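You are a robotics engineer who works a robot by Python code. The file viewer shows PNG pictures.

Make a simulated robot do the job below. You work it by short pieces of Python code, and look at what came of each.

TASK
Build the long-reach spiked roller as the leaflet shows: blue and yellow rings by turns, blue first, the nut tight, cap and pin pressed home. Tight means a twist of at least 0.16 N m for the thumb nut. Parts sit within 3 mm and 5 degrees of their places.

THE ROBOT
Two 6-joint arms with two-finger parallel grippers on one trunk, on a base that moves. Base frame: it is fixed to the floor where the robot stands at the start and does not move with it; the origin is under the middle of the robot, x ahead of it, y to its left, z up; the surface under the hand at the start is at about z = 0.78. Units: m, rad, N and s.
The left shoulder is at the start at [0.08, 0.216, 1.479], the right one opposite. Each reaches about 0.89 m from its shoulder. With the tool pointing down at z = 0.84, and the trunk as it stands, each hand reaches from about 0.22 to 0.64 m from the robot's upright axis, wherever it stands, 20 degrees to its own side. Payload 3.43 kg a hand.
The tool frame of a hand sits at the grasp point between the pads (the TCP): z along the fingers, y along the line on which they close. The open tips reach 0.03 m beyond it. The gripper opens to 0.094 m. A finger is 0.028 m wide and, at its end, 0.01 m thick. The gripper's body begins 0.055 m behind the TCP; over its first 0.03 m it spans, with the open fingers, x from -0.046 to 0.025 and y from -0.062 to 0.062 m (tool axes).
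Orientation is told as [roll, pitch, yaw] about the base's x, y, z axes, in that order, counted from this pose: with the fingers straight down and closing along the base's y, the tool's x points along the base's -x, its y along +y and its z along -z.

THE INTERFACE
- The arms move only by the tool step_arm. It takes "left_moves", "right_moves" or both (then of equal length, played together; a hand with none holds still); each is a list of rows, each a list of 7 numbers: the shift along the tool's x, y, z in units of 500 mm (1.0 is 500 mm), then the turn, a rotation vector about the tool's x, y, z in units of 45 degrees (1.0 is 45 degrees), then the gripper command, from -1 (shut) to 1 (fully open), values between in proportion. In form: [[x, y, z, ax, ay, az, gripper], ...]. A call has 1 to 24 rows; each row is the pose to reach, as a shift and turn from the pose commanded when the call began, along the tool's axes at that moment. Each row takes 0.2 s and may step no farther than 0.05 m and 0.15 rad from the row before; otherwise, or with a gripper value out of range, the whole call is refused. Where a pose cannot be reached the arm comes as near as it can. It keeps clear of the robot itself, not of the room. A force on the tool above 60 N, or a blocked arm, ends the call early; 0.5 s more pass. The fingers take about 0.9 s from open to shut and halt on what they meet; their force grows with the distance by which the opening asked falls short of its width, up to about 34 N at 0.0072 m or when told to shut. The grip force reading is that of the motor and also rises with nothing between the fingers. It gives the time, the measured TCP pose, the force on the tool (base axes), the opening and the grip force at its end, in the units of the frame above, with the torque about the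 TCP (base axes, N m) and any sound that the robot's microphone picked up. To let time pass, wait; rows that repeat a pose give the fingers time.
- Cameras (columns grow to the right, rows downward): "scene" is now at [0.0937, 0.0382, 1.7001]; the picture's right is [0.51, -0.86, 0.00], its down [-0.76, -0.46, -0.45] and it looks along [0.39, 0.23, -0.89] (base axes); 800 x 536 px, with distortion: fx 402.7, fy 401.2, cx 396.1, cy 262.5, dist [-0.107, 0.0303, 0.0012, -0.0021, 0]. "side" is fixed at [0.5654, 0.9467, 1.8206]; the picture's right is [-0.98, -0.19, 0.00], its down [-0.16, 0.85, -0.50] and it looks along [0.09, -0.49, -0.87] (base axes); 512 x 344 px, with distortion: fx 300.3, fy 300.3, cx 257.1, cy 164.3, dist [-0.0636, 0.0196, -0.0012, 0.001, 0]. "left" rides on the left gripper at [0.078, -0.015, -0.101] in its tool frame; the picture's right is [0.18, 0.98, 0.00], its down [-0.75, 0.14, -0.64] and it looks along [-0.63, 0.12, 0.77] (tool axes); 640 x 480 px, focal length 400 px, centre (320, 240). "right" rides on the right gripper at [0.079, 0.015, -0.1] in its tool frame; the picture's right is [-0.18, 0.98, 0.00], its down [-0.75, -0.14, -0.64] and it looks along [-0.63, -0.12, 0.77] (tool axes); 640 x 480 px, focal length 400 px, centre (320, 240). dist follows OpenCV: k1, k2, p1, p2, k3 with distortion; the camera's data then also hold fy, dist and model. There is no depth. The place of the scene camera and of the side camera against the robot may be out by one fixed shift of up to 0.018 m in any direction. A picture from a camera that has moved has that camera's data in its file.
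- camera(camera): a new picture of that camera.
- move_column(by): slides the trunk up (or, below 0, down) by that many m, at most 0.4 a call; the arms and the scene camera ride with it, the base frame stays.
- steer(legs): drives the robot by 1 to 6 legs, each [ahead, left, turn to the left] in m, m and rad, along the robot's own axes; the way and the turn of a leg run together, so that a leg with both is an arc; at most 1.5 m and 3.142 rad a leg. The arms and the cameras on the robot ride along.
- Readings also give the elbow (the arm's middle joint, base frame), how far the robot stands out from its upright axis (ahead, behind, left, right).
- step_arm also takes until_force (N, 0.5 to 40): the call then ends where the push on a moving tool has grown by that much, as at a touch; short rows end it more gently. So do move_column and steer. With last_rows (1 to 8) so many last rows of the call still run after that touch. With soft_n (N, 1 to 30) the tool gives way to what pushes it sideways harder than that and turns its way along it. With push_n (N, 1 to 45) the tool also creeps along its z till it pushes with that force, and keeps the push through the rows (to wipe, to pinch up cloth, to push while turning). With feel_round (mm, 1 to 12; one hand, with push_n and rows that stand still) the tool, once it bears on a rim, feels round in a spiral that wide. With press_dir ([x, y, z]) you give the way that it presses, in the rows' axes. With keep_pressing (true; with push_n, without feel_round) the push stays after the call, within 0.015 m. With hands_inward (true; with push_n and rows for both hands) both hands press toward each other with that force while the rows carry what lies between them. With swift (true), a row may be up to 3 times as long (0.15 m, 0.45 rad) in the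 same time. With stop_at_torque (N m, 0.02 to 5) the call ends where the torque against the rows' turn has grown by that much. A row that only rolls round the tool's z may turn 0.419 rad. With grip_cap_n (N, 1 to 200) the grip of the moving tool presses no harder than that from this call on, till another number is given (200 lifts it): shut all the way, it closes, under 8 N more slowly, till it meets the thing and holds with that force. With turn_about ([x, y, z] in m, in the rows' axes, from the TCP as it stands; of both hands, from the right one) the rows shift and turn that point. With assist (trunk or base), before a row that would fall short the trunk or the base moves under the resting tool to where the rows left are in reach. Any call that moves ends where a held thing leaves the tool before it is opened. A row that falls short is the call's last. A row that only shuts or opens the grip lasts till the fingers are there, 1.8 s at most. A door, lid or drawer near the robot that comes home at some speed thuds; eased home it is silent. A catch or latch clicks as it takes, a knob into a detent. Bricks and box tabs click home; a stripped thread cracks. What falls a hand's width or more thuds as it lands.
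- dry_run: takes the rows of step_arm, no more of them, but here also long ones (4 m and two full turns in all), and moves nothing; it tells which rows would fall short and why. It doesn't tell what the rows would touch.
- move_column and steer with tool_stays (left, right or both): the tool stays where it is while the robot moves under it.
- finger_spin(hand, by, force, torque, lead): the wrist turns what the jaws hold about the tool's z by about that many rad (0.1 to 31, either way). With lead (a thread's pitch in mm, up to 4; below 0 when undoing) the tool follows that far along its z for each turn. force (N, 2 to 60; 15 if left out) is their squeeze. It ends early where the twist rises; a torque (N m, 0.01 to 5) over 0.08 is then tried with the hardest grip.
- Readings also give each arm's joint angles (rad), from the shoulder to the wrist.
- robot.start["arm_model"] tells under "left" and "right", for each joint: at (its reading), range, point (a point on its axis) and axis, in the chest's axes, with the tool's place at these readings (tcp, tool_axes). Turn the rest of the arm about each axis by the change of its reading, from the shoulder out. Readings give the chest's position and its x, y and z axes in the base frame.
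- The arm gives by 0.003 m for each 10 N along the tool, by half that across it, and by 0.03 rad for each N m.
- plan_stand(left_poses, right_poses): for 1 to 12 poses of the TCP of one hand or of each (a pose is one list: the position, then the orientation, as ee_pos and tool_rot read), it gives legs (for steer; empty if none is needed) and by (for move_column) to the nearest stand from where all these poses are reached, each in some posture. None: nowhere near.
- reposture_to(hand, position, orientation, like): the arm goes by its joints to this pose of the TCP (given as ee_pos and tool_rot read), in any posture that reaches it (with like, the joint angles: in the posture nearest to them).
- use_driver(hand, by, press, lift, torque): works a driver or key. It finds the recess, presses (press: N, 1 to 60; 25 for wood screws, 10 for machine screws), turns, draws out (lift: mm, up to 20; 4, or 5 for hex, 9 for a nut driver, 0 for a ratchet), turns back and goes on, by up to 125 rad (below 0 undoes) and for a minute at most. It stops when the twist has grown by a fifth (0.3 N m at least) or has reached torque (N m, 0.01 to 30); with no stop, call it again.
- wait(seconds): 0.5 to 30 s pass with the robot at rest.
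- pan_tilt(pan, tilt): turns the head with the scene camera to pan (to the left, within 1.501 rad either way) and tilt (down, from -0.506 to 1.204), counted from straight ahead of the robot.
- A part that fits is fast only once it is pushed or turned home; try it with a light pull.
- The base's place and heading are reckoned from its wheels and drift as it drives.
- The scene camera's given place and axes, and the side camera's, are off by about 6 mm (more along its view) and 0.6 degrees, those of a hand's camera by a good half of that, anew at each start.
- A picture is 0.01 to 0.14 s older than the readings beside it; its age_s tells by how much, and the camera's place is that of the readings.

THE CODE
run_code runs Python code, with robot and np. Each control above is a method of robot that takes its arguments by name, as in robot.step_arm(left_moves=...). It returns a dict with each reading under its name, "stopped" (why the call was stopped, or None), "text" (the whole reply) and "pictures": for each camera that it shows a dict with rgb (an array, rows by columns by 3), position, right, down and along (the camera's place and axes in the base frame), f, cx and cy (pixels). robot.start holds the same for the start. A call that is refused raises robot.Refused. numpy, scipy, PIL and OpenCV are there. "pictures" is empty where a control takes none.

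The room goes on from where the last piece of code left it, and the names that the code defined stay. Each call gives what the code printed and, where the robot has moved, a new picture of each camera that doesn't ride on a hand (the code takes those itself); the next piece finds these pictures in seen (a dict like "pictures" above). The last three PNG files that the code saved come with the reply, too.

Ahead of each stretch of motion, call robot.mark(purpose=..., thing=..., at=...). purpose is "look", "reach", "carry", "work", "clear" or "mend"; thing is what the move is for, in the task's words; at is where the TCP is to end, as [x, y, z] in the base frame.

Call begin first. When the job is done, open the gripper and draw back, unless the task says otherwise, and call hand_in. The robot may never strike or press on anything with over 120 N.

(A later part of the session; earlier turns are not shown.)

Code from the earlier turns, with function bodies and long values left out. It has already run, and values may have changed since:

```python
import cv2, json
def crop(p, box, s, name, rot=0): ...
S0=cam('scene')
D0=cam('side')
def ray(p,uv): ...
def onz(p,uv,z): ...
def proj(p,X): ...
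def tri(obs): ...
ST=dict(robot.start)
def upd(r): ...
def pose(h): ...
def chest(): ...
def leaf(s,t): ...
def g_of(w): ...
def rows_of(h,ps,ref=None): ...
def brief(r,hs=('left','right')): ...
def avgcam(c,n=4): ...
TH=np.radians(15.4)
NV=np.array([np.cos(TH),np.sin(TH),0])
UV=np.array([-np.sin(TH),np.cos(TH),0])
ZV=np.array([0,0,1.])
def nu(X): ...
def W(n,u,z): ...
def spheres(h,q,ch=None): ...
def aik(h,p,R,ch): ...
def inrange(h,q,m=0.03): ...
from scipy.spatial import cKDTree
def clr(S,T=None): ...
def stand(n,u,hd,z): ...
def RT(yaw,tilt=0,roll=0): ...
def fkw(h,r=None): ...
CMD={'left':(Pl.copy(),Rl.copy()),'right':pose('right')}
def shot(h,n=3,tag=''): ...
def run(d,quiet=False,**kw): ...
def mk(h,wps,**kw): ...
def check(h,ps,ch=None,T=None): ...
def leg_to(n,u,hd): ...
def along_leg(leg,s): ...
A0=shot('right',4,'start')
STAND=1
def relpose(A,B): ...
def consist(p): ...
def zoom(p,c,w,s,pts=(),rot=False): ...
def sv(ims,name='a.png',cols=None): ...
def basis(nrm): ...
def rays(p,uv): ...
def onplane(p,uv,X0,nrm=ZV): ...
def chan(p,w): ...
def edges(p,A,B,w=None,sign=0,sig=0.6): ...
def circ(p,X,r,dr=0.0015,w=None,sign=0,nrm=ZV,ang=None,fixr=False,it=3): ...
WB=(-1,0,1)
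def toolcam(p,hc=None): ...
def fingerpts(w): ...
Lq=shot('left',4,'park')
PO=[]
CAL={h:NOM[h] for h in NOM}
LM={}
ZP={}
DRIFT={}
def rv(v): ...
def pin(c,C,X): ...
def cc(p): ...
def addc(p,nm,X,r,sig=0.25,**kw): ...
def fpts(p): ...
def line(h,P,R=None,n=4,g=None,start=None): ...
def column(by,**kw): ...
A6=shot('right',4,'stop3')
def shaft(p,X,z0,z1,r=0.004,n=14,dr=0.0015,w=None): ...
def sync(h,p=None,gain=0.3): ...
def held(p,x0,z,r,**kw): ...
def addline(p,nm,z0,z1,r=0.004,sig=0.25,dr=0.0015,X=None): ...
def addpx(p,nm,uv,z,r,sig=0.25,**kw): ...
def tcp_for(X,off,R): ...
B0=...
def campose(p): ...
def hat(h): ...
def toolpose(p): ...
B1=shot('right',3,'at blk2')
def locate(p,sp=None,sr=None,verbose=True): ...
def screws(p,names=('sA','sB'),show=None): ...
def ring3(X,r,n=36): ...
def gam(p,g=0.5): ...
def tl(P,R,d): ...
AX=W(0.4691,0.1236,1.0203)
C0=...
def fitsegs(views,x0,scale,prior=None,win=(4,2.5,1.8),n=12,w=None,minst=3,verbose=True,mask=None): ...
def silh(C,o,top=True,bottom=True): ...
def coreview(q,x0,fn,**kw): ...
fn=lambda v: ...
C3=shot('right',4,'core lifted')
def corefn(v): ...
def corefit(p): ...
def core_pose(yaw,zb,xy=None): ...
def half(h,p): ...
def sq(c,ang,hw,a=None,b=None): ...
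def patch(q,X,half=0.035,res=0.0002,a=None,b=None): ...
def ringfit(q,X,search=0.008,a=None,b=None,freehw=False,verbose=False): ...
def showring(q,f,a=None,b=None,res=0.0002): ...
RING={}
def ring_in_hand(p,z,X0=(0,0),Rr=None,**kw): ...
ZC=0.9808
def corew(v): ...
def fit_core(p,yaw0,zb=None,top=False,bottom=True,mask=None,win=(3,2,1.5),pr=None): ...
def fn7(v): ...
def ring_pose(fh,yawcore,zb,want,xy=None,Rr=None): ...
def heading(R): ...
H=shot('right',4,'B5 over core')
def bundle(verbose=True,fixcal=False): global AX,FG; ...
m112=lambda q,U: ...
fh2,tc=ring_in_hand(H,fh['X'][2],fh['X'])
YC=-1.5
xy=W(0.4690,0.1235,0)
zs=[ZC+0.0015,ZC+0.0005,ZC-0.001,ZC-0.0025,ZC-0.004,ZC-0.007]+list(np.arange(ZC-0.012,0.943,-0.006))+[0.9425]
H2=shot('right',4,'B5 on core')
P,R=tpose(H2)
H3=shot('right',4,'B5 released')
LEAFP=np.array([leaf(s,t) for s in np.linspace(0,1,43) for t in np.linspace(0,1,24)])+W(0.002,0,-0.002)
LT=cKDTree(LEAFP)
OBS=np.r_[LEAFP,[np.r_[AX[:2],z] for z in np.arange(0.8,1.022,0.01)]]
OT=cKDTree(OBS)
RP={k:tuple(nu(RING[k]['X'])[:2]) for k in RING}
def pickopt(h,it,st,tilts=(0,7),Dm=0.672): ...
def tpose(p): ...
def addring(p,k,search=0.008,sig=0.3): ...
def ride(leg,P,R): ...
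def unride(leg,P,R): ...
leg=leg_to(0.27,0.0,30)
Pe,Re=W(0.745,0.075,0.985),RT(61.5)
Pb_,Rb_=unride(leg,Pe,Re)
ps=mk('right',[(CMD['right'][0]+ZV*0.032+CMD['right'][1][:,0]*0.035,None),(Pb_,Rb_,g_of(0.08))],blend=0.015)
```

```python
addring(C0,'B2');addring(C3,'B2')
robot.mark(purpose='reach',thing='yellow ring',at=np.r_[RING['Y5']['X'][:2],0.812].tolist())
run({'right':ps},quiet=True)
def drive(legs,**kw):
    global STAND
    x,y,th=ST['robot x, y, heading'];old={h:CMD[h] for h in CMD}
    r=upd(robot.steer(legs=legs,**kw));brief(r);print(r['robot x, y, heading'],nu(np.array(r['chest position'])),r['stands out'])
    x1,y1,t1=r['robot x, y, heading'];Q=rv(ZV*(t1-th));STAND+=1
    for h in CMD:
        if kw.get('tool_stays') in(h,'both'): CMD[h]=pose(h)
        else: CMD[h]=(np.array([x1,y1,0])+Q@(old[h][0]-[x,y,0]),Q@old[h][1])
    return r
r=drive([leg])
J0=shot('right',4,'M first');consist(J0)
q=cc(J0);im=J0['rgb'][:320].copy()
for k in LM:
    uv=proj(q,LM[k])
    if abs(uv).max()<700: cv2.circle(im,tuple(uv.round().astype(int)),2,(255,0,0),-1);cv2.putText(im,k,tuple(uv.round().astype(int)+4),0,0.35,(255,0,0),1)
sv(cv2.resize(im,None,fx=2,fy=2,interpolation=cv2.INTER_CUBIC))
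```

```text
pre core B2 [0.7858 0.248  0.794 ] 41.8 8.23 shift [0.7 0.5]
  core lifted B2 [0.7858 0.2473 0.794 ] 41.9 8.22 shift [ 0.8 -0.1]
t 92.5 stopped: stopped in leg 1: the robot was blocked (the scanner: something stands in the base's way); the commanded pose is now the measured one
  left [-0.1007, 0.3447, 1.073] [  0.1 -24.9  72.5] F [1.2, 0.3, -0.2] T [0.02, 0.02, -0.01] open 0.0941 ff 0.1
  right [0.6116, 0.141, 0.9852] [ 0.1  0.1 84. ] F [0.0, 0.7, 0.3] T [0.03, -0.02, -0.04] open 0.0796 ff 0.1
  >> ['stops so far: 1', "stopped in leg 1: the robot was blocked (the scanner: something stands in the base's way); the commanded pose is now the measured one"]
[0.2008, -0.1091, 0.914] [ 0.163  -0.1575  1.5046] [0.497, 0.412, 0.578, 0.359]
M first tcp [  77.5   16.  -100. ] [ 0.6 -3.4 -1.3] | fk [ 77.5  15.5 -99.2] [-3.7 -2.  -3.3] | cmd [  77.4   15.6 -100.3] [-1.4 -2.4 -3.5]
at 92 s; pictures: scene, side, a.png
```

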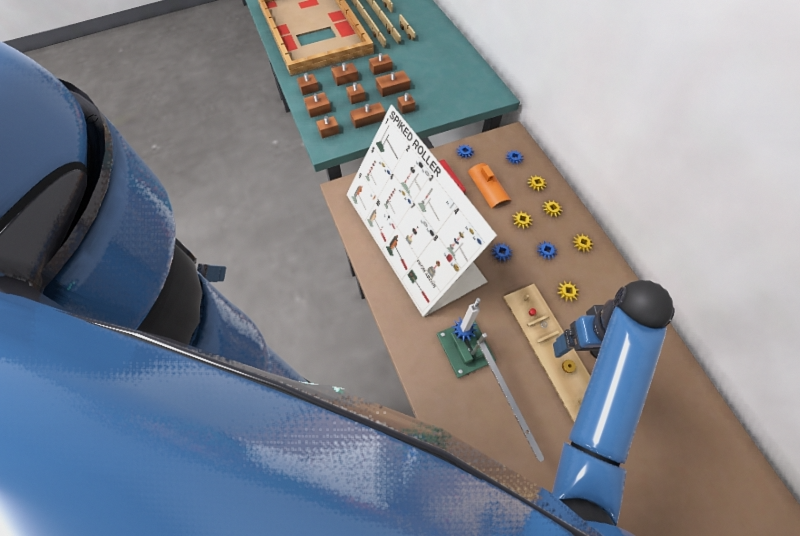

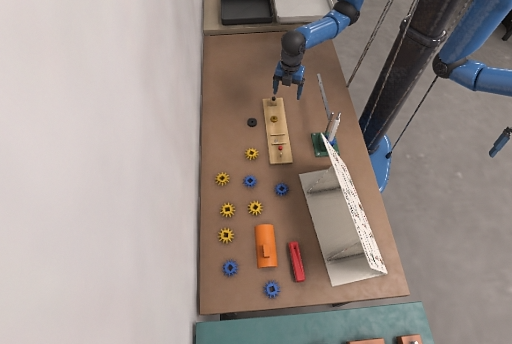

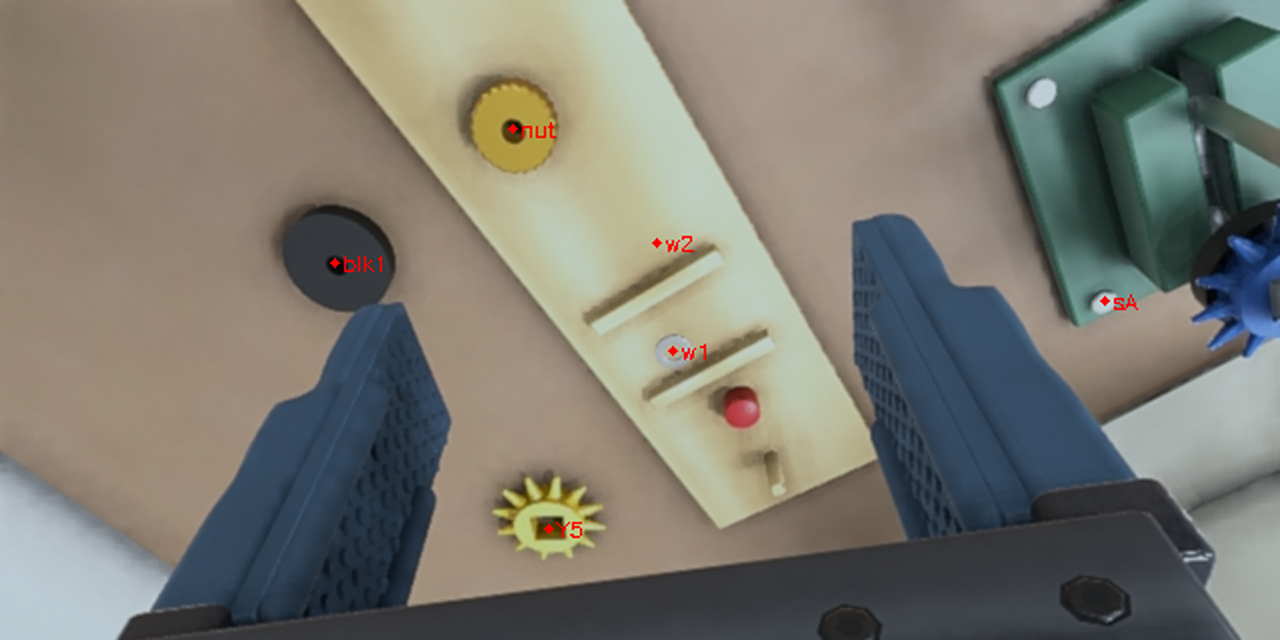

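```python
Lp=shot('left',4,'park2')
def up(p,s=1.5,rows=330): return cv2.resize(np.ascontiguousarray(p['rgb'][:rows][::-1,::-1]),None,fx=s,fy=s,interpolation=cv2.INTER_CUBIC)
sv([up(gam(Lp,0.7)),up(gam(Lq,0.7)),up(gam(B0,0.7)),up(gam(B1,0.7))],cols=2)
D2=avgcam('side',6);crop(D2,(320,0,512,220),5,'b.png')
print(r['text'])
```

```text
time: 92.5
left_ee_pos: [-0.1007, 0.3447, 1.073]
left_tool_rot: [0.001, -0.435, 1.266]
left_wrist_force: [1.2, 0.3, -0.2]
left_torque: [0.02, 0.02, -0.01]
left_opening: 0.0941
left_finger_force: 0.1
left_joint angles: [1.52, -0.18, 0.0, 2.241, 0.415, -1.855, -1.007]
left_elbow: [0.0983, 0.0684, 1.1452]
right_ee_pos: [0.6116, 0.141, 0.9852]
right_tool_rot: [0.002, 0.001, 1.466]
right_wrist_force: [0.0, 0.7, 0.3]
right_torque: [0.03, -0.02, -0.04]
right_opening: 0.0796
right_finger_force: 0.1
right_joint angles: [-0.113, 0.052, 0.0, 1.78, -0.002, -1.831, -0.438]
right_elbow: [0.4492, -0.1279, 1.1445]
trunk travel left (down, up): [-0.836, 0.004]
robot x, y, heading: [0.2008, -0.1091, 0.914]
stands out: [0.497, 0.412, 0.578, 0.359]
chest position: [0.199, -0.1085, 1.5046]
chest axes: [[0.6109, 0.7917, -0.0001], [-0.7917, 0.6109, -0.0001], [0.0, 0.0001, 1.0]]
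head pan, tilt: [0.541, 1.101]
stops so far: 1
stopped in leg 1: the robot was blocked (the scanner: something stands in the base's way); the commanded pose is now the measured one
at 92 s; pictures: a.png, b.png
```

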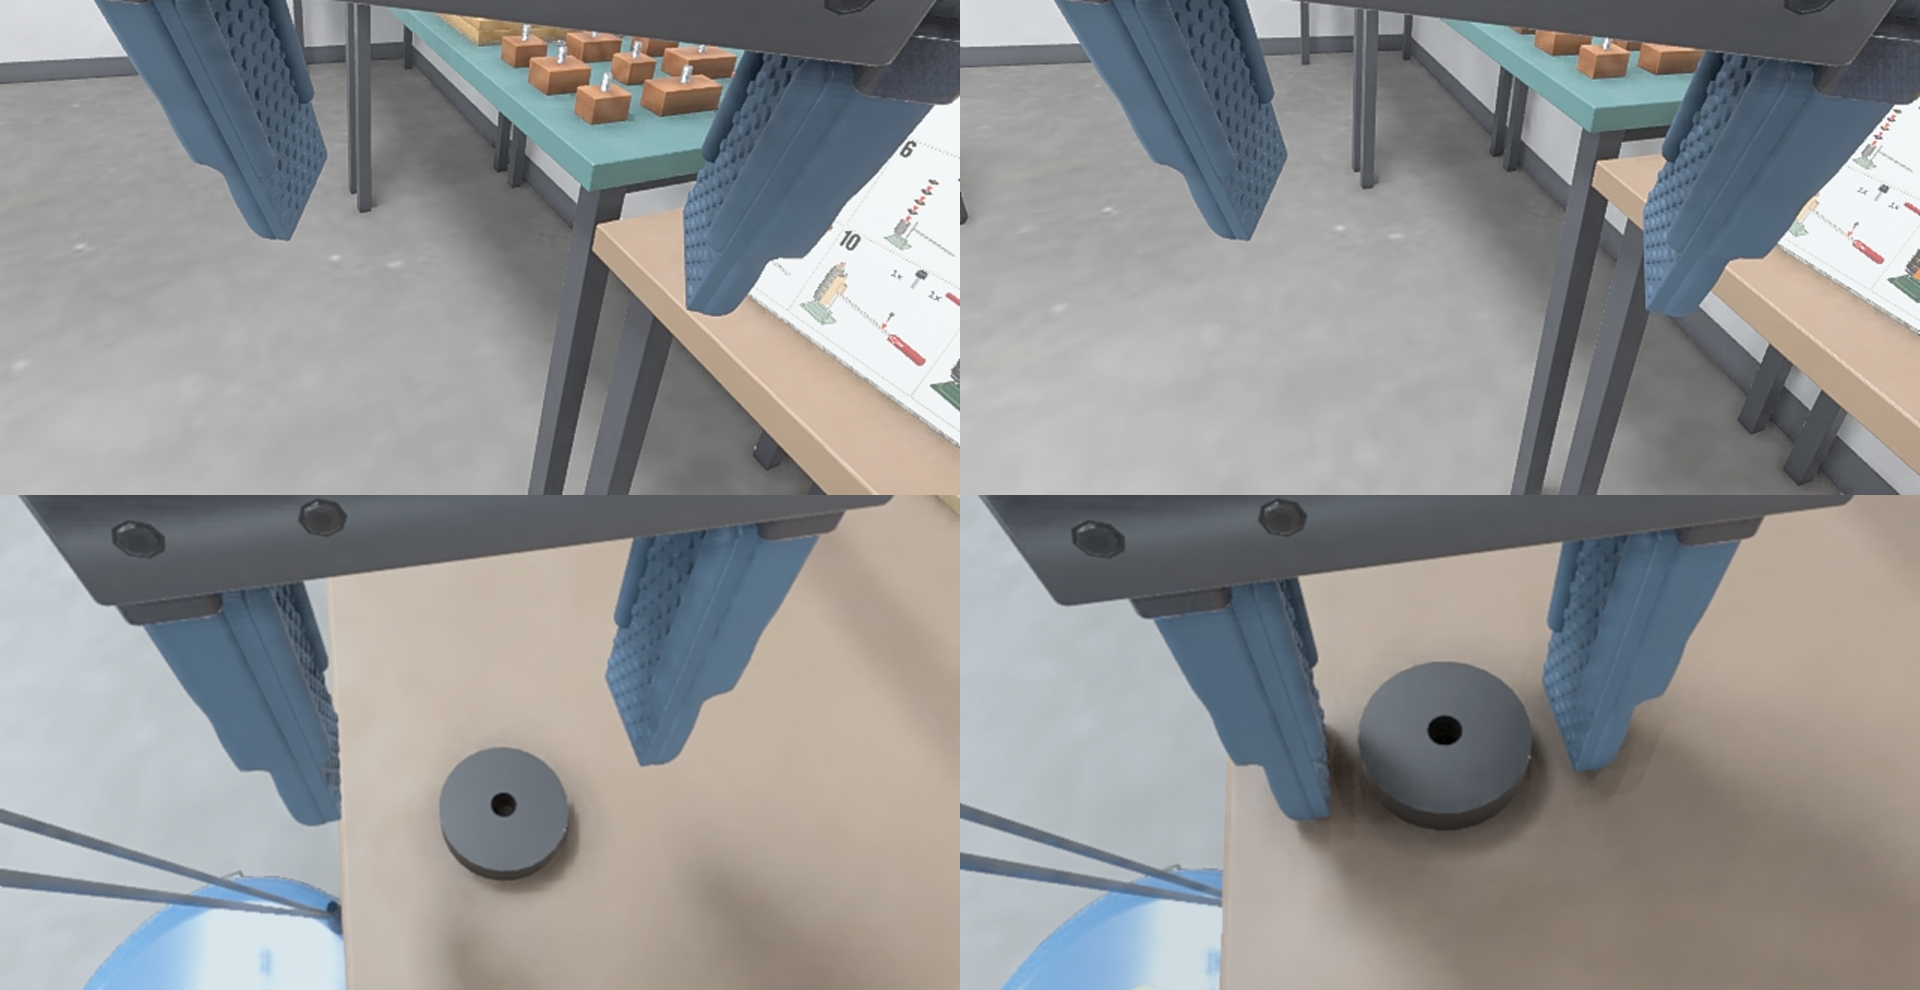

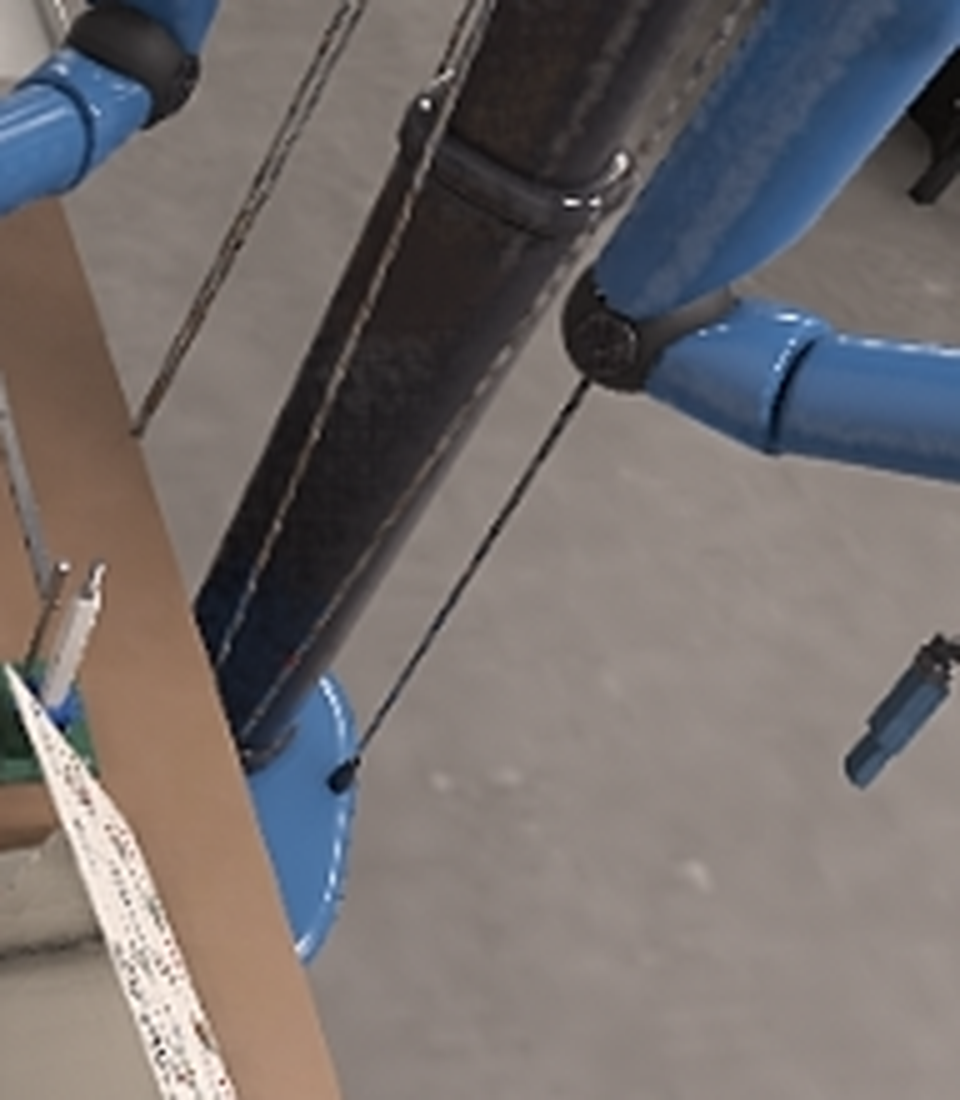

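```python
def torobot(q,xyh):
    Q=rv(-ZV*xyh[2]);o=dict(q);o['position']=Q@(np.array(q['position'])-[xyh[0],xyh[1],0])
    for k in('right','down','along'): o[k]=Q@np.array(q[k])
    return o
def rawcam(p):
    P,R=toolpose(p);c,C=CAL[p['hand']];q=dict(p);C=R@C;q.update(position=P+R@c,right=C[:,0],down=C[:,1],along=C[:,2]);return q
stA=(0.1786,-0.1986,0.969);stN=ST['robot x, y, heading']
b0=torobot(rawcam(B0),stA);b1=torobot(rawcam(B1),stA);d2=torobot(D2,stN)
def u_(x,y,oy=495,ox=0): return (639-(x-ox)/1.5,329-(y-oy)/1.5)
def d_(x,y): return (320+x/5-0.4,y/5-0.4)
print('front anchor',[onz(b0,u_(335,915),z) for z in(0.25,0.28,0.31)])
print('rear anchor',tri([(D0,(330+333/4,812/4)),(d2,d_(341,778))]))
def plane(q,a,b):
    o,v1=ray(q,a);_,v2=ray(q,b);n=np.cross(v1,v2);n/=np.linalg.norm(n);return n,n@o
def at_z(pl,z):
    A=np.array([p[0][:2] for p in pl]);b=np.array([p[1]-p[0][2]*z for p in pl]);return np.linalg.lstsq(A,b,rcond=None)[0]
w1=[plane(b0,u_(0,817),u_(325,908)),plane(b1,u_(962,813,ox=960),u_(1220,893,ox=960))]
w2=[plane(b0,u_(0,878),u_(325,915)),plane(b1,u_(962,861,ox=960),u_(1220,899,ox=960))]
sd=[plane(d2,d_(218,668),d_(470,5)),plane(d2,d_(245,735),d_(560,275)),plane(d2,d_(140,430),d_(350,5)),plane(d2,d_(358,755),d_(588,382))]
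for nm,w in(('w1',w1),('w2',w2)):
    for i,s in enumerate(sd[:3]): print(nm,i,[at_z(w+[s],z).round(3) for z in(0.3,0.74,0.78,1.0)],'own',at_z(w,0.76).round(3))
print([at_z([sd[3],plane(D0,(330+338/4,805/4),(330+728/4,468/4))],z).round(3) for z in(0.3,0.76,1.0)],[at_z([sd[3],plane(D0,(330+338/4,805/4),(330+728/4,392/4))],z).round(3) for z in(0.3,0.76,1.0)])
crop(S0,(300,385,480,480),7,'a.png')
```

```text
front anchor [array([0.224 , 0.1257, 0.25  ]), array([0.2223, 0.1156, 0.28  ]), array([0.2205, 0.1055, 0.31  ])]
rear anchor (array([-0.1592,  0.17  ,  0.2962]), [np.float64(0.005272362990343613), np.float64(0.005272362990343661)])
w1 0 [array([0.215, 0.126]), array([0.147, 0.067]), array([0.14 , 0.061]), array([0.106, 0.031])] own [0.133 0.087]
w1 1 [array([0.218, 0.12 ]), array([0.12 , 0.124]), array([0.112, 0.124]), array([0.063, 0.126])] own [0.133 0.087]
w1 2 [array([ 0.31, -0.08]), array([ 0.212, -0.075]), array([ 0.203, -0.074]), array([ 0.154, -0.071])] own [0.133 0.087]
w2 0 [array([0.211, 0.125]), array([0.13, 0.06]), array([0.123, 0.054]), array([0.082, 0.021])] own [0.134 0.046]
w2 1 [array([0.215, 0.119]), array([0.092, 0.118]), array([0.081, 0.118]), array([0.02 , 0.118])] own [0.134 0.046]
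w2 2 [array([ 0.336, -0.07 ]), array([ 0.215, -0.073]), array([ 0.204, -0.073]), array([ 0.144, -0.075])] own [0.134 0.046]
[array([-0.151,  0.176]), array([-0.175,  0.153]), array([-0.188,  0.141])] [array([-0.154,  0.176]), array([-0.136,  0.161]), array([-0.126,  0.154])]
at 92 s; pictures: a.png
```

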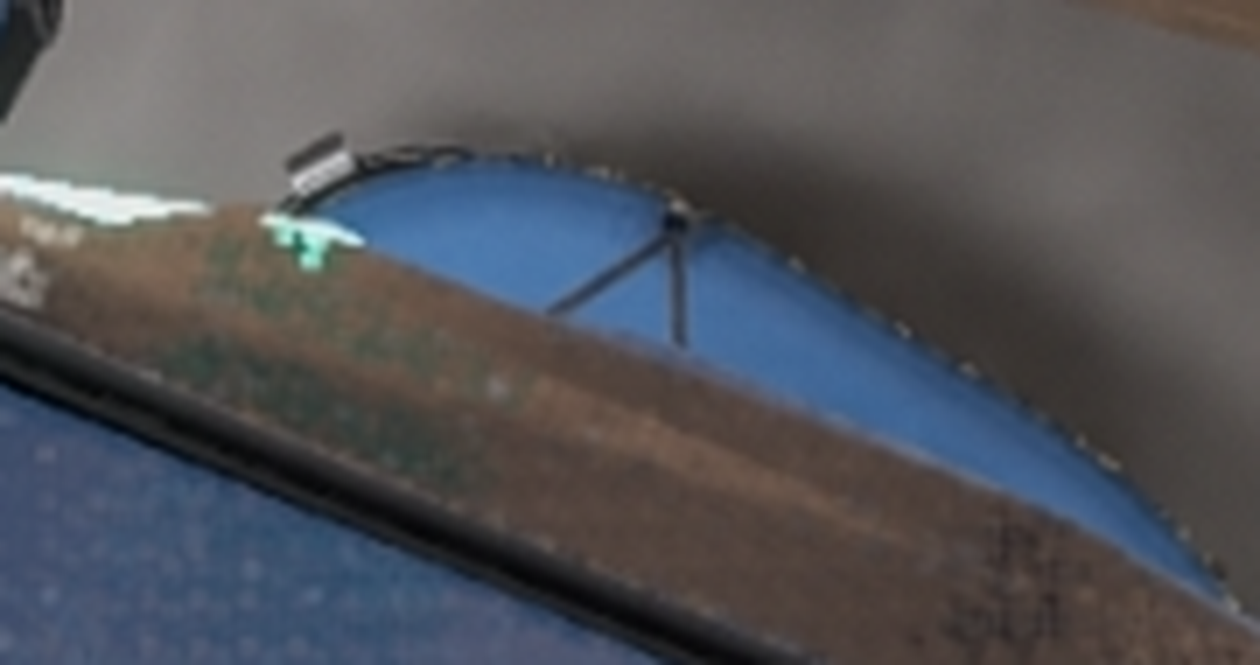

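```python
print(onz(d2,d_(137,435),0.785),nu(onz(D2,d_(137,435),0.785)))
n_,c_0=sd[2]
for y in(-0.06,-0.09,-0.12): print(y,[round((c_0-n_[1]*y-n_[2]*z)/n_[0],3) for z in(0.3,0.74,0.78,1.0)])
crop(D2,(335,50,375,110),16,'a.png')
s0=S0
pl=[plane(S0,(300+675/7,385+220/7),(300+550/7,385+315/7)),plane(S0,(300+675/7,385+220/7),(300+682/7,385+345/7))]
for nm,w in(('w1',w1),('w2',w2)):
    for i,s in enumerate(pl): print(nm,i,[at_z(w+[s],z).round(3) for z in(0.3,0.74,0.78,1.0)])
for p in(B0,B1):
    print([nu(onz(cc(p),uv,0.78)) for uv in ([u_(345,985),u_(329,590)] if p is B0 else [u_(1222,985,ox=960),u_(1230,775,ox=960)])])
```

```text
[ 0.0662 -0.1264  0.785 ] [ 0.2935 -0.2197  0.785 ]
-0.06 [np.float64(0.362), np.float64(0.25), np.float64(0.239), np.float64(0.183)]
-0.09 [np.float64(0.284), np.float64(0.171), np.float64(0.161), np.float64(0.105)]
-0.12 [np.float64(0.206), np.float64(0.093), np.float64(0.083), np.float64(0.027)]
w1 0 [array([0.225, 0.103]), array([0.129, 0.106]), array([0.12 , 0.106]), array([0.071, 0.107])]
w1 1 [array([0.221, 0.113]), array([0.147, 0.066]), array([0.14 , 0.062]), array([0.103, 0.039])]
w2 0 [array([0.225, 0.103]), array([0.09 , 0.122]), array([0.078, 0.123]), array([0.01 , 0.133])]
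w2 1 [array([0.219, 0.112]), array([0.132, 0.056]), array([0.124, 0.051]), array([0.081, 0.023])]
[array([ 0.3033, -0.1736,  0.78  ]), array([ 0.3024, -0.0168,  0.78  ])]
[array([ 0.305 , -0.1762,  0.78  ]), array([ 0.3047, -0.1301,  0.78  ])]
at 92 s; pictures: a.png
```

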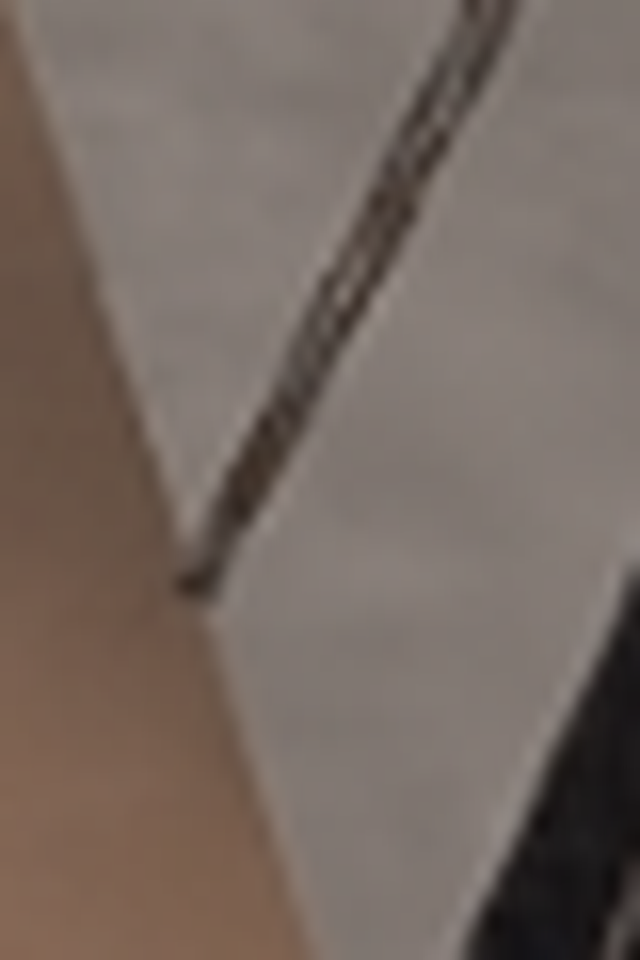

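```python
STAYS=np.array([(0.147,0.066),(0.147,-0.066),(0.09,0.122),(0.09,-0.122),(-0.136,0.161),(-0.136,-0.161),(-0.175,0.153),(-0.175,-0.153)])
def stayn(n,hd): h=np.radians(hd);return n+(STAYS[:,0]*np.cos(h)-STAYS[:,1]*np.sin(h)).max()
print('now',stayn(0.163,37))
for hd,us in((60,(-0.16,-0.1,-0.04)),(75,(-0.2,-0.14,-0.08,-0.02))):
  for u in us:
    st=(round(0.298-stayn(0,hd),3),u,hd);ch=stand(*st,1.505);sh=nu(ch[0]+ch[1]@[0.08,-0.216,0])
    print(st,'sh',sh[:2].round(3),'d',round(np.linalg.norm(sh[:2]-nu(AX)[:2]),3),'R',{k:pickopt('right',RP[k],st) for k in('Y5','B2','Y4','B3','Y3')})
for hd,us in((-50,(0.2,0.26,0.32)),(-62,(0.22,0.28,0.34)),(-75,(0.26,0.32,0.38))):
  for u in us:
    st=(round(0.298-stayn(0,hd),3),u,hd);ch=stand(*st,1.505);sh=nu(ch[0]+ch[1]@[0.08,0.216,0])
    print(st,'sh',sh[:2].round(3),'d',round(np.linalg.norm(sh[:2]-nu(AX)[:2]),3),'L',{k:pickopt('left',RP[k],st) for k in('B2','Y4','Y3','Y2','Y1','B1','B4')})
```

```text
now 0.32011921150498723
(np.float64(0.147), -0.16, 60) sh [ 0.374 -0.199] d 0.336 R {'Y5': '165@1.45/167@1.48', 'B2': '110@1.31/113@1.36', 'Y4': '-', 'B3': '26@1.37/26@1.41', 'Y3': '-'}
(np.float64(0.147), -0.1, 60) sh [ 0.374 -0.139] d 0.279 R {'Y5': '156@1.49/149@1.50', 'B2': '100@1.38/102@1.42', 'Y4': '113@1.24/123@1.30', 'B3': '19@1.44/19@1.47', 'Y3': '44@1.23/43@1.30'}
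(np.float64(0.147), -0.04, 60) sh [ 0.374 -0.079] d 0.224 R {'Y5': '134@1.50/118@1.50', 'B2': '87@1.44/89@1.47', 'Y4': '114@1.32/124@1.36', 'B3': '15@1.49/10@1.50', 'Y3': '28@1.34/30@1.38'}
(np.float64(0.157), -0.2, 75) sh [ 0.386 -0.179] d 0.313 R {'Y5': '167@1.48/168@1.50', 'B2': '112@1.35/112@1.39', 'Y4': '134@1.27', 'B3': '25@1.41/26@1.44', 'Y3': '60@1.24'}
(np.float64(0.157), -0.14, 75) sh [ 0.386 -0.119] d 0.256 R {'Y5': '154@1.50/138@1.50', 'B2': '99@1.42/101@1.45', 'Y4': '123@1.29/133@1.35', 'B3': '20@1.47/19@1.50', 'Y3': '42@1.29/42@1.35'}
(np.float64(0.157), -0.08, 75) sh [ 0.386 -0.059] d 0.2 R {'Y5': '121@1.50/108@1.50', 'B2': '87@1.46/89@1.49', 'Y4': '120@1.35/123@1.40', 'B3': '13@1.50/8@1.50', 'Y3': '31@1.38/33@1.42'}
(np.float64(0.157), -0.02, 75) sh [0.386 0.001] d 0.148 R {'Y5': '90@1.50/77@1.50', 'B2': '77@1.50/69@1.50', 'Y4': '102@1.40/103@1.43', 'B3': '-1@1.50/-3@1.50', 'Y3': '31@1.44/32@1.47'}
(np.float64(0.147), 0.2, -50) sh [0.364 0.278] d 0.187 L {'B2': '11@1.50/-7@1.50', 'Y4': '54@1.43/50@1.46', 'Y3': '8@1.50/-9@1.50', 'Y2': '56@1.45/54@1.48', 'Y1': '59@1.41/52@1.44', 'B1': '38@1.35/47@1.39', 'B4': '25@1.44/30@1.47'}
(np.float64(0.147), 0.26, -50) sh [0.364 0.338] d 0.238 L {'B2': '18@1.50/-3@1.50', 'Y4': '55@1.42/50@1.45', 'Y3': '5@1.50/-10@1.50', 'Y2': '60@1.45/58@1.48', 'Y1': '64@1.43/58@1.46', 'B1': '60@1.39/54@1.43', 'B4': '43@1.48/38@1.50'}
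(np.float64(0.147), 0.32, -50) sh [0.364 0.398] d 0.294 L {'B2': '33@1.50/7@1.50', 'Y4': '56@1.40/49@1.43', 'Y3': '7@1.50/-9@1.50', 'Y2': '62@1.45/60@1.48', 'Y1': '68@1.44/63@1.47', 'B1': '68@1.42/61@1.46', 'B4': '37@1.50/11@1.50'}
(np.float64(0.148), 0.22, -62) sh [0.376 0.251] d 0.157 L {'B2': '5@1.50/-11@1.50', 'Y4': '60@1.45/57@1.48', 'Y3': '6@1.50/-10@1.50', 'Y2': '61@1.46/59@1.48', 'Y1': '63@1.41/55@1.44', 'B1': '38@1.35/51@1.39', 'B4': '-'}
(np.float64(0.148), 0.28, -62) sh [0.376 0.311] d 0.209 L {'B2': '9@1.50/-9@1.50', 'Y4': '62@1.44/58@1.47', 'Y3': '1@1.50/-12@1.50', 'Y2': '65@1.47/64@1.49', 'Y1': '69@1.43/62@1.47', 'B1': '61@1.39/57@1.43', 'B4': '42@1.47/43@1.50'}
(np.float64(0.148), 0.34, -62) sh [0.376 0.371] d 0.264 L {'B2': '19@1.50/-1@1.50', 'Y4': '63@1.42/57@1.46', 'Y3': '1@1.50/-13@1.50', 'Y2': '69@1.47/66@1.50', 'Y1': '73@1.45/68@1.48', 'B1': '72@1.43/65@1.46', 'B4': '45@1.50/15@1.50'}
(np.float64(0.157), 0.26, -75) sh [0.386 0.239] d 0.142 L {'B2': '1@1.50/-13@1.50', 'Y4': '65@1.46/62@1.49', 'Y3': '4@1.50/-11@1.50', 'Y2': '65@1.46/63@1.49', 'Y1': '67@1.42/60@1.45', 'B1': '-', 'B4': '-'}
(np.float64(0.157), 0.32, -75) sh [0.386 0.299] d 0.194 L {'B2': '4@1.50/-12@1.50', 'Y4': '67@1.45/64@1.48', 'Y3': '0@1.50/-14@1.50', 'Y2': '70@1.48/68@1.50', 'Y1': '73@1.44/67@1.47', 'B1': '65@1.40/61@1.43', 'B4': '-'}
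(np.float64(0.157), 0.38, -75) sh [0.386 0.359] d 0.249 L {'B2': '12@1.50/-5@1.50', 'Y4': '68@1.44/63@1.47', 'Y3': '-1@1.50/-14@1.50', 'Y2': '74@1.48/71@1.50', 'Y1': '78@1.46/73@1.49', 'B1': '76@1.43/69@1.47', 'B4': '-'}
at 92 s; pictures: none, as the robot has not moved
```

```python
def regs(p,names):
    for k in names:
        uv=proj(cc(p),LM[k])
        if not(10<uv[0]<630 and 10<uv[1]<290): continue
        if k[0] in 'BY': addring(p,k)
        elif k[0]=='s': screws(p,(k,))
        else:
            kw=dict(nut=dict(r=0.004,dr=0.002,w=(1,1,0),sign=1),blk1=dict(r=0.0041,dr=0.002,w=(1,1,1),sign=1),w1=dict(r=0.008,dr=0.002,w=WB,sign=-1))[k]
            c=addc(p,k,LM[k],**kw);print(' ',k,round(c['r']*1e3,2),round(c['res'],2),(c['uv']-uv).round(1))
regs(J0,('nut','blk1','w1','sA','Y5'))
leg=leg_to(0.152,-0.14,70);print(leg)
robot.mark(purpose='reach',thing='yellow ring',at=np.r_[RING['Y5']['X'][:2],0.812].tolist())
r=drive([leg],tool_stays='right')
J1=shot('right',4,'M2')
def marked(p,s=2,rows=320):
    q=cc(p);im=p['rgb'][:rows].copy();im=cv2.resize(im,None,fx=s,fy=s,interpolation=cv2.INTER_CUBIC)
    for k in LM:
        if (LM[k]-q['position'])@q['along']<0.03: continue
        uv=(proj(q,LM[k])+0.5)*s-0.5
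        if abs(uv).max()<2000: cv2.circle(im,tuple(uv.round().astype(int)),2,(255,0,0),-1);cv2.putText(im,k,tuple(uv.round().astype(int)+8),0,0.45,(255,0,0),1)
    return im
sv(marked(J1))
```

```text
nut 3.99 0.03 [0.3 1.2]
  blk1 4.03 0.03 [0.6 0.9]
  w1 7.98 0.03 [0.1 0.6]
  sA ok 4.83 0.09 [-0.2  0.4]
  M first Y5 [0.7738 0.1244 0.794 ] 62.3 8.13 shift [0.1 0.1]
[0.00746812491360037, 0.021449131820129995, 0.5765111812031573]
t 97.7 stopped: None
  left [-0.3204, 0.1143, 1.0735] [  0.  -25.  106.2] F [0.3, -0.7, -0.5] T [0.01, 0.01, 0.02] open 0.0941 ff 0.1
  right [0.6082, 0.1466, 0.9866] [-0.2  0.1 84.9] F [1.0, -0.2, -0.2] T [-0.01, -0.01, 0.0] open 0.0796 ff 0.2
  >> ['stops so far: 1']
[0.1837, -0.0937, 1.5] [ 0.1497 -0.14    1.5054] [0.324, 0.383, 0.578, 0.464]
at 98 s; pictures: scene, side, a.png
```

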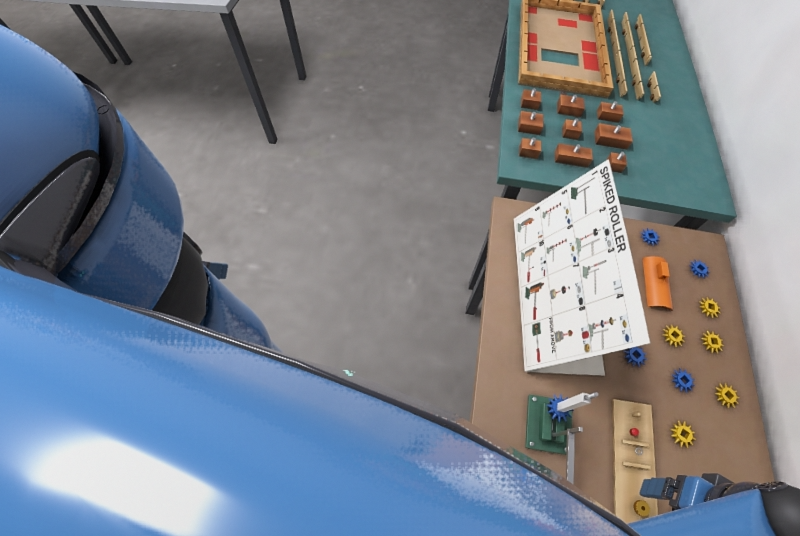

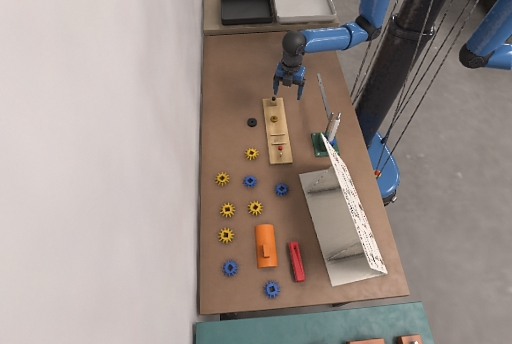

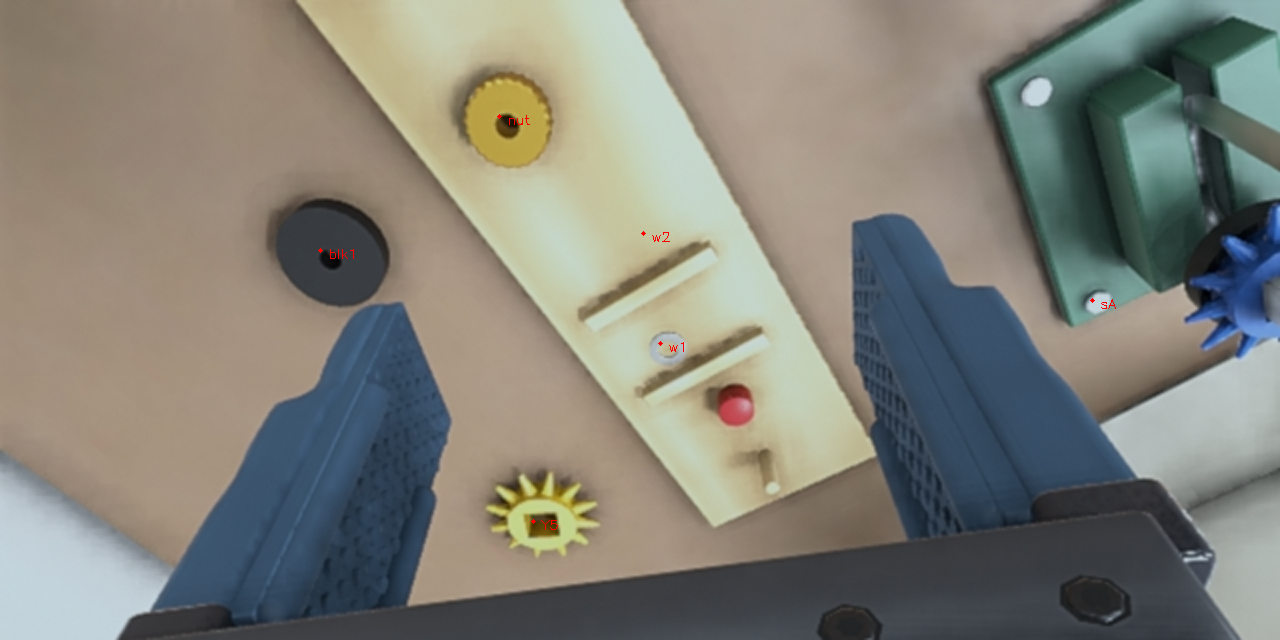

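```python
import inspect
TH0=np.radians(15.4);PIV=W(0.5,0.1,0).copy();ORG=np.zeros(3)
LEAFN=np.array([nu(x) for x in LEAFP])
def W(n,u,z): return ORG+n*NV+u*UV+z*ZV
def nu(X): X=np.array(X)-ORG;return np.array([X@NV,X@UV,X[2]])
def nud(X): return np.array([X@NV,X@UV,X[2]])
def tpose(p):
    if 'fit' in p and p['fit'][0]==STAND: return p['fit'][1]
    P,R=toolpose(p)
    if p['stand']!=STAND and p['stand'] in DRIFT:
        d=DRIFT[p['stand']];Q=rv(ZV*d[2]);return PIV+Q@(P-PIV)+[d[0],d[1],0],Q@R
    return P,R
_bundle=bundle
def bundle(verbose=True):
    global TH,NV,UV,ORG,LEAFP,LT,OBS,OT
    keep=(TH,NV,UV,ORG)
    TH=TH0;NV=np.array([np.cos(TH),np.sin(TH),0]);UV=np.array([-np.sin(TH),np.cos(TH),0]);ORG=np.zeros(3)
    _bundle(verbose=['-'] if verbose else False)
    d=DRIFT.get(1,np.zeros(3));TH=TH0+d[2];NV=np.array([np.cos(TH),np.sin(TH),0]);UV=np.array([-np.sin(TH),np.cos(TH),0]);ORG=PIV-rv(ZV*d[2])@PIV+[d[0],d[1],0]
    LEAFP=np.array([W(*x) for x in LEAFN]);LT=cKDTree(LEAFP);OBS=np.r_[LEAFP,[np.r_[AX[:2],z] for z in np.arange(0.8,1.022,0.01)]];OT=cKDTree(OBS)
    if verbose: print({k:nu(LM[k]).round(4).tolist() for k in LM if verbose is True or k in verbose})
def regs(p,names,sh=(0,0)):
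    for k in names:
        q=cc(p);uv=proj(q,LM[k])+sh
        if not(10<uv[0]<630 and 10<uv[1]<290): continue
        X=onz(q,uv,LM[k][2])
        if k[0] in 'BY':
            f=ringfit(q,X,search=0.006);u2=proj(q,f['X']);inf=(round(f['ang'],1),round(f['hw']*1e3,2));sg=0.3
        else:
            kw=dict(nut=dict(r=0.004,dr=0.002,w=(1,1,0),sign=1),blk1=dict(r=0.0041,dr=0.002,w=(1,1,1),sign=1),w1=dict(r=0.008,dr=0.002,w=WB,sign=-1)).get(k,dict(r=0.0045,dr=0.002,w=(1,0,0),sign=-1))
            c=circ(q,X,**kw);u2=c['uv'];inf=(round(c['r']*1e3,2),round(c['res'],2));sg=0.25
            if c['res']>0.15 or abs(c['r']/kw['r']-1)>0.13: print('  BAD',k,inf);continue
        PO[:]=[o for o in PO if not(o[0] is p and o[1]==k)];PO.append((p,k,u2,sg));print(' ',k,inf,(u2-uv).round(1))
regs(J1,('nut','blk1','w1','sA','Y5'),(4,3))
for p in(J0,J1):
    c=addc(p,'sC',onz(cc(p),(521,46) if p is J0 else (518.5,45.5),0.791),0.0045,dr=0.002,w=(1,0,0),sign=-1);print(c['r'],c['res'],nu(c['X']))
LM['sC']=c['X'];ZP['sC']=(0.7905,0.001)
bundle()
```

```text
nut (np.float64(3.97), np.float64(0.05)) [0.1 2.2]
  blk1 (np.float64(4.08), np.float64(0.04)) [1.2 1.8]
  w1 (np.float64(7.99), np.float64(0.03)) [-0.3 -0.2]
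  sA (np.float64(4.77), np.float64(0.09)) [-1.  -1.8]
  Y5 (np.float64(63.8), np.float64(8.07)) [ 0.2 -0.9]
0.004646708810716739 0.104932554634068 [0.5086 0.0493 0.791 ]
0.004829712304687573 0.07899749896588806 [0.5074 0.0516 0.791 ]
left d mm,mrad [ 1.2  2.4  0.3  1.5 -1.1 -3.7] sd [0.7 0.8 0.7 4.4 4.8 3.2]
right d mm,mrad [-4.1 -0.1 -2.8 -3.7 -8.2 -3. ] sd [0.3 0.2 0.4 0.7 1.1 1.4]
drift [-7.5  5.  21.5 -2.1  2.1  9.  -2.2  1.6  8. ] rms pts 0.29 fing 0.98 pose 0.57 lines [ 0.5  1.  -0.3] tool [[-0.3, -0.1], [0.1, 0.7]]
{'blk1': [0.7623, -0.0347, 0.7899], 'nut': [0.6685, -0.0396, 0.7997], 'w1': [0.6691, 0.0714, 0.7888], 'w2': [0.6501, 0.0255, 0.7888], 'tip': [0.4692, 0.1235, 1.0208], 'sA': [0.5069, 0.1443, 0.7907], 'sB': [0.4307, 0.1431, 0.7912], 'blk2': [0.3575, -0.1335, 0.7909], 'Y5': [0.7741, 0.1241, 0.7937], 'B2': [0.7859, 0.2474, 0.794], 'Y4': [0.8919, 0.2291, 0.794], 'Y3': [0.7734, 0.3563, 0.794], 'Y2': [0.8745, 0.3576, 0.794], 'sC': [0.5081, 0.0493, 0.7905]}
at 98 s; pictures: none, as the robot has not moved
```

```python
RANG={k:RING[k]['ang'] for k in RING};RANG.update(Y5=61.7,B2=41.9,B3=48.3)
def grasp_pose(k,yaw,tilt):
    R=RT(yaw,tilt);zt=0.7817+0.014*np.sin(np.radians(abs(tilt)))   # height of the middle of the tips' end
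    s=(0.787-zt)/np.cos(np.radians(tilt))
    return np.r_[LM[k][:2],0.787]-R@[0,0,0.0305-s],R
def checkdry(h,ps,T=None):
    check(h,ps,T=T or OT);ok=True
    for i in range(0,len(ps),24):
        pp=ps[:24] if i==0 else ps[:i][::max(1,i//4)][:4]+ps[i:][:20]
        t=robot.dry_run(**{h+'_moves':rows_of(h,pp,CMD[h])})['text']
        if not t.startswith('every'): print(t);ok=False
    return ok
def grip_ring(h,k):
    run({h:[(*CMD[h],-1.)]},grip_cap_n=22,quiet=True)
    G=shot(h,4,'grip '+k);P,R=tpose(G);X=R.T@(LM[k]*[1,1,0]+[0,0,0.794]-P)
    a=R[:,0]*[1,1,0];a/=np.linalg.norm(a);Rr=R.T@np.stack([a,np.cross(-ZV,a),-ZV],1)
    fh=ringfit(toolcam(G,CAL[h]),X,search=0.005,a=Rr[:,0],b=Rr[:,1],freehw=True);fh['Rr']=Rr
    print('grip',k,'open',ST[h+'_opening'],'F',ST[h+'_wrist_force'],'tcp',nu(P),'expected',X,'held',fh['X'],round(fh['ang'],2),'hw',round(fh['hw']*1e3,3))
    return G,fh
sync('right',J1,gain=0.6)
Pg,Rg=grasp_pose('Y5',61.7,5);print(nu(Pg))
ps=mk('right',[(Pg+ZV*0.075-NV*0.02-UV*0.02,Rg,g_of(0.07)),(Pg+ZV*0.035,Rg,None),(Pg,Rg,None)],blend=0.02)
ps.insert(-1,((ps[-2][0]+Pg*2)/3,Rg,ps[-1][2]))
if checkdry('right',ps):
    run({'right':ps});G,fh=grip_ring('right','Y5');sv([zoom(G,(318,165),100,4,fh['E'])])
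```

```text
[0.773  0.1221 0.8133]
rows 10 leaflet clearance 0.148 at 0 max dq 0.24 q_end [ 0.66  0.45  0.    0.65  0.05 -1.02 -0.54]
t 100.3 stopped: None
  right [0.7108, 0.3265, 0.8132] [-0.1 -5.  77.5] F [-0.2, 0.5, -0.5] T [0.01, 0.0, 0.02] open 0.0695 ff 0.1
  >> ["right joints allow a turn about the tool's z of: [3.491, -2.443]", 'stops so far: 1']
grip Y5 open 0.0556 F [-0.8, 0.3, 0.1] tcp [0.7731 0.122  0.8142] expected [-0.0006  0.0001  0.0203] held [-0.0006 -0.0001  0.0203] 89.74 hw 8.404
at 102 s; pictures: scene, side, a.png
```

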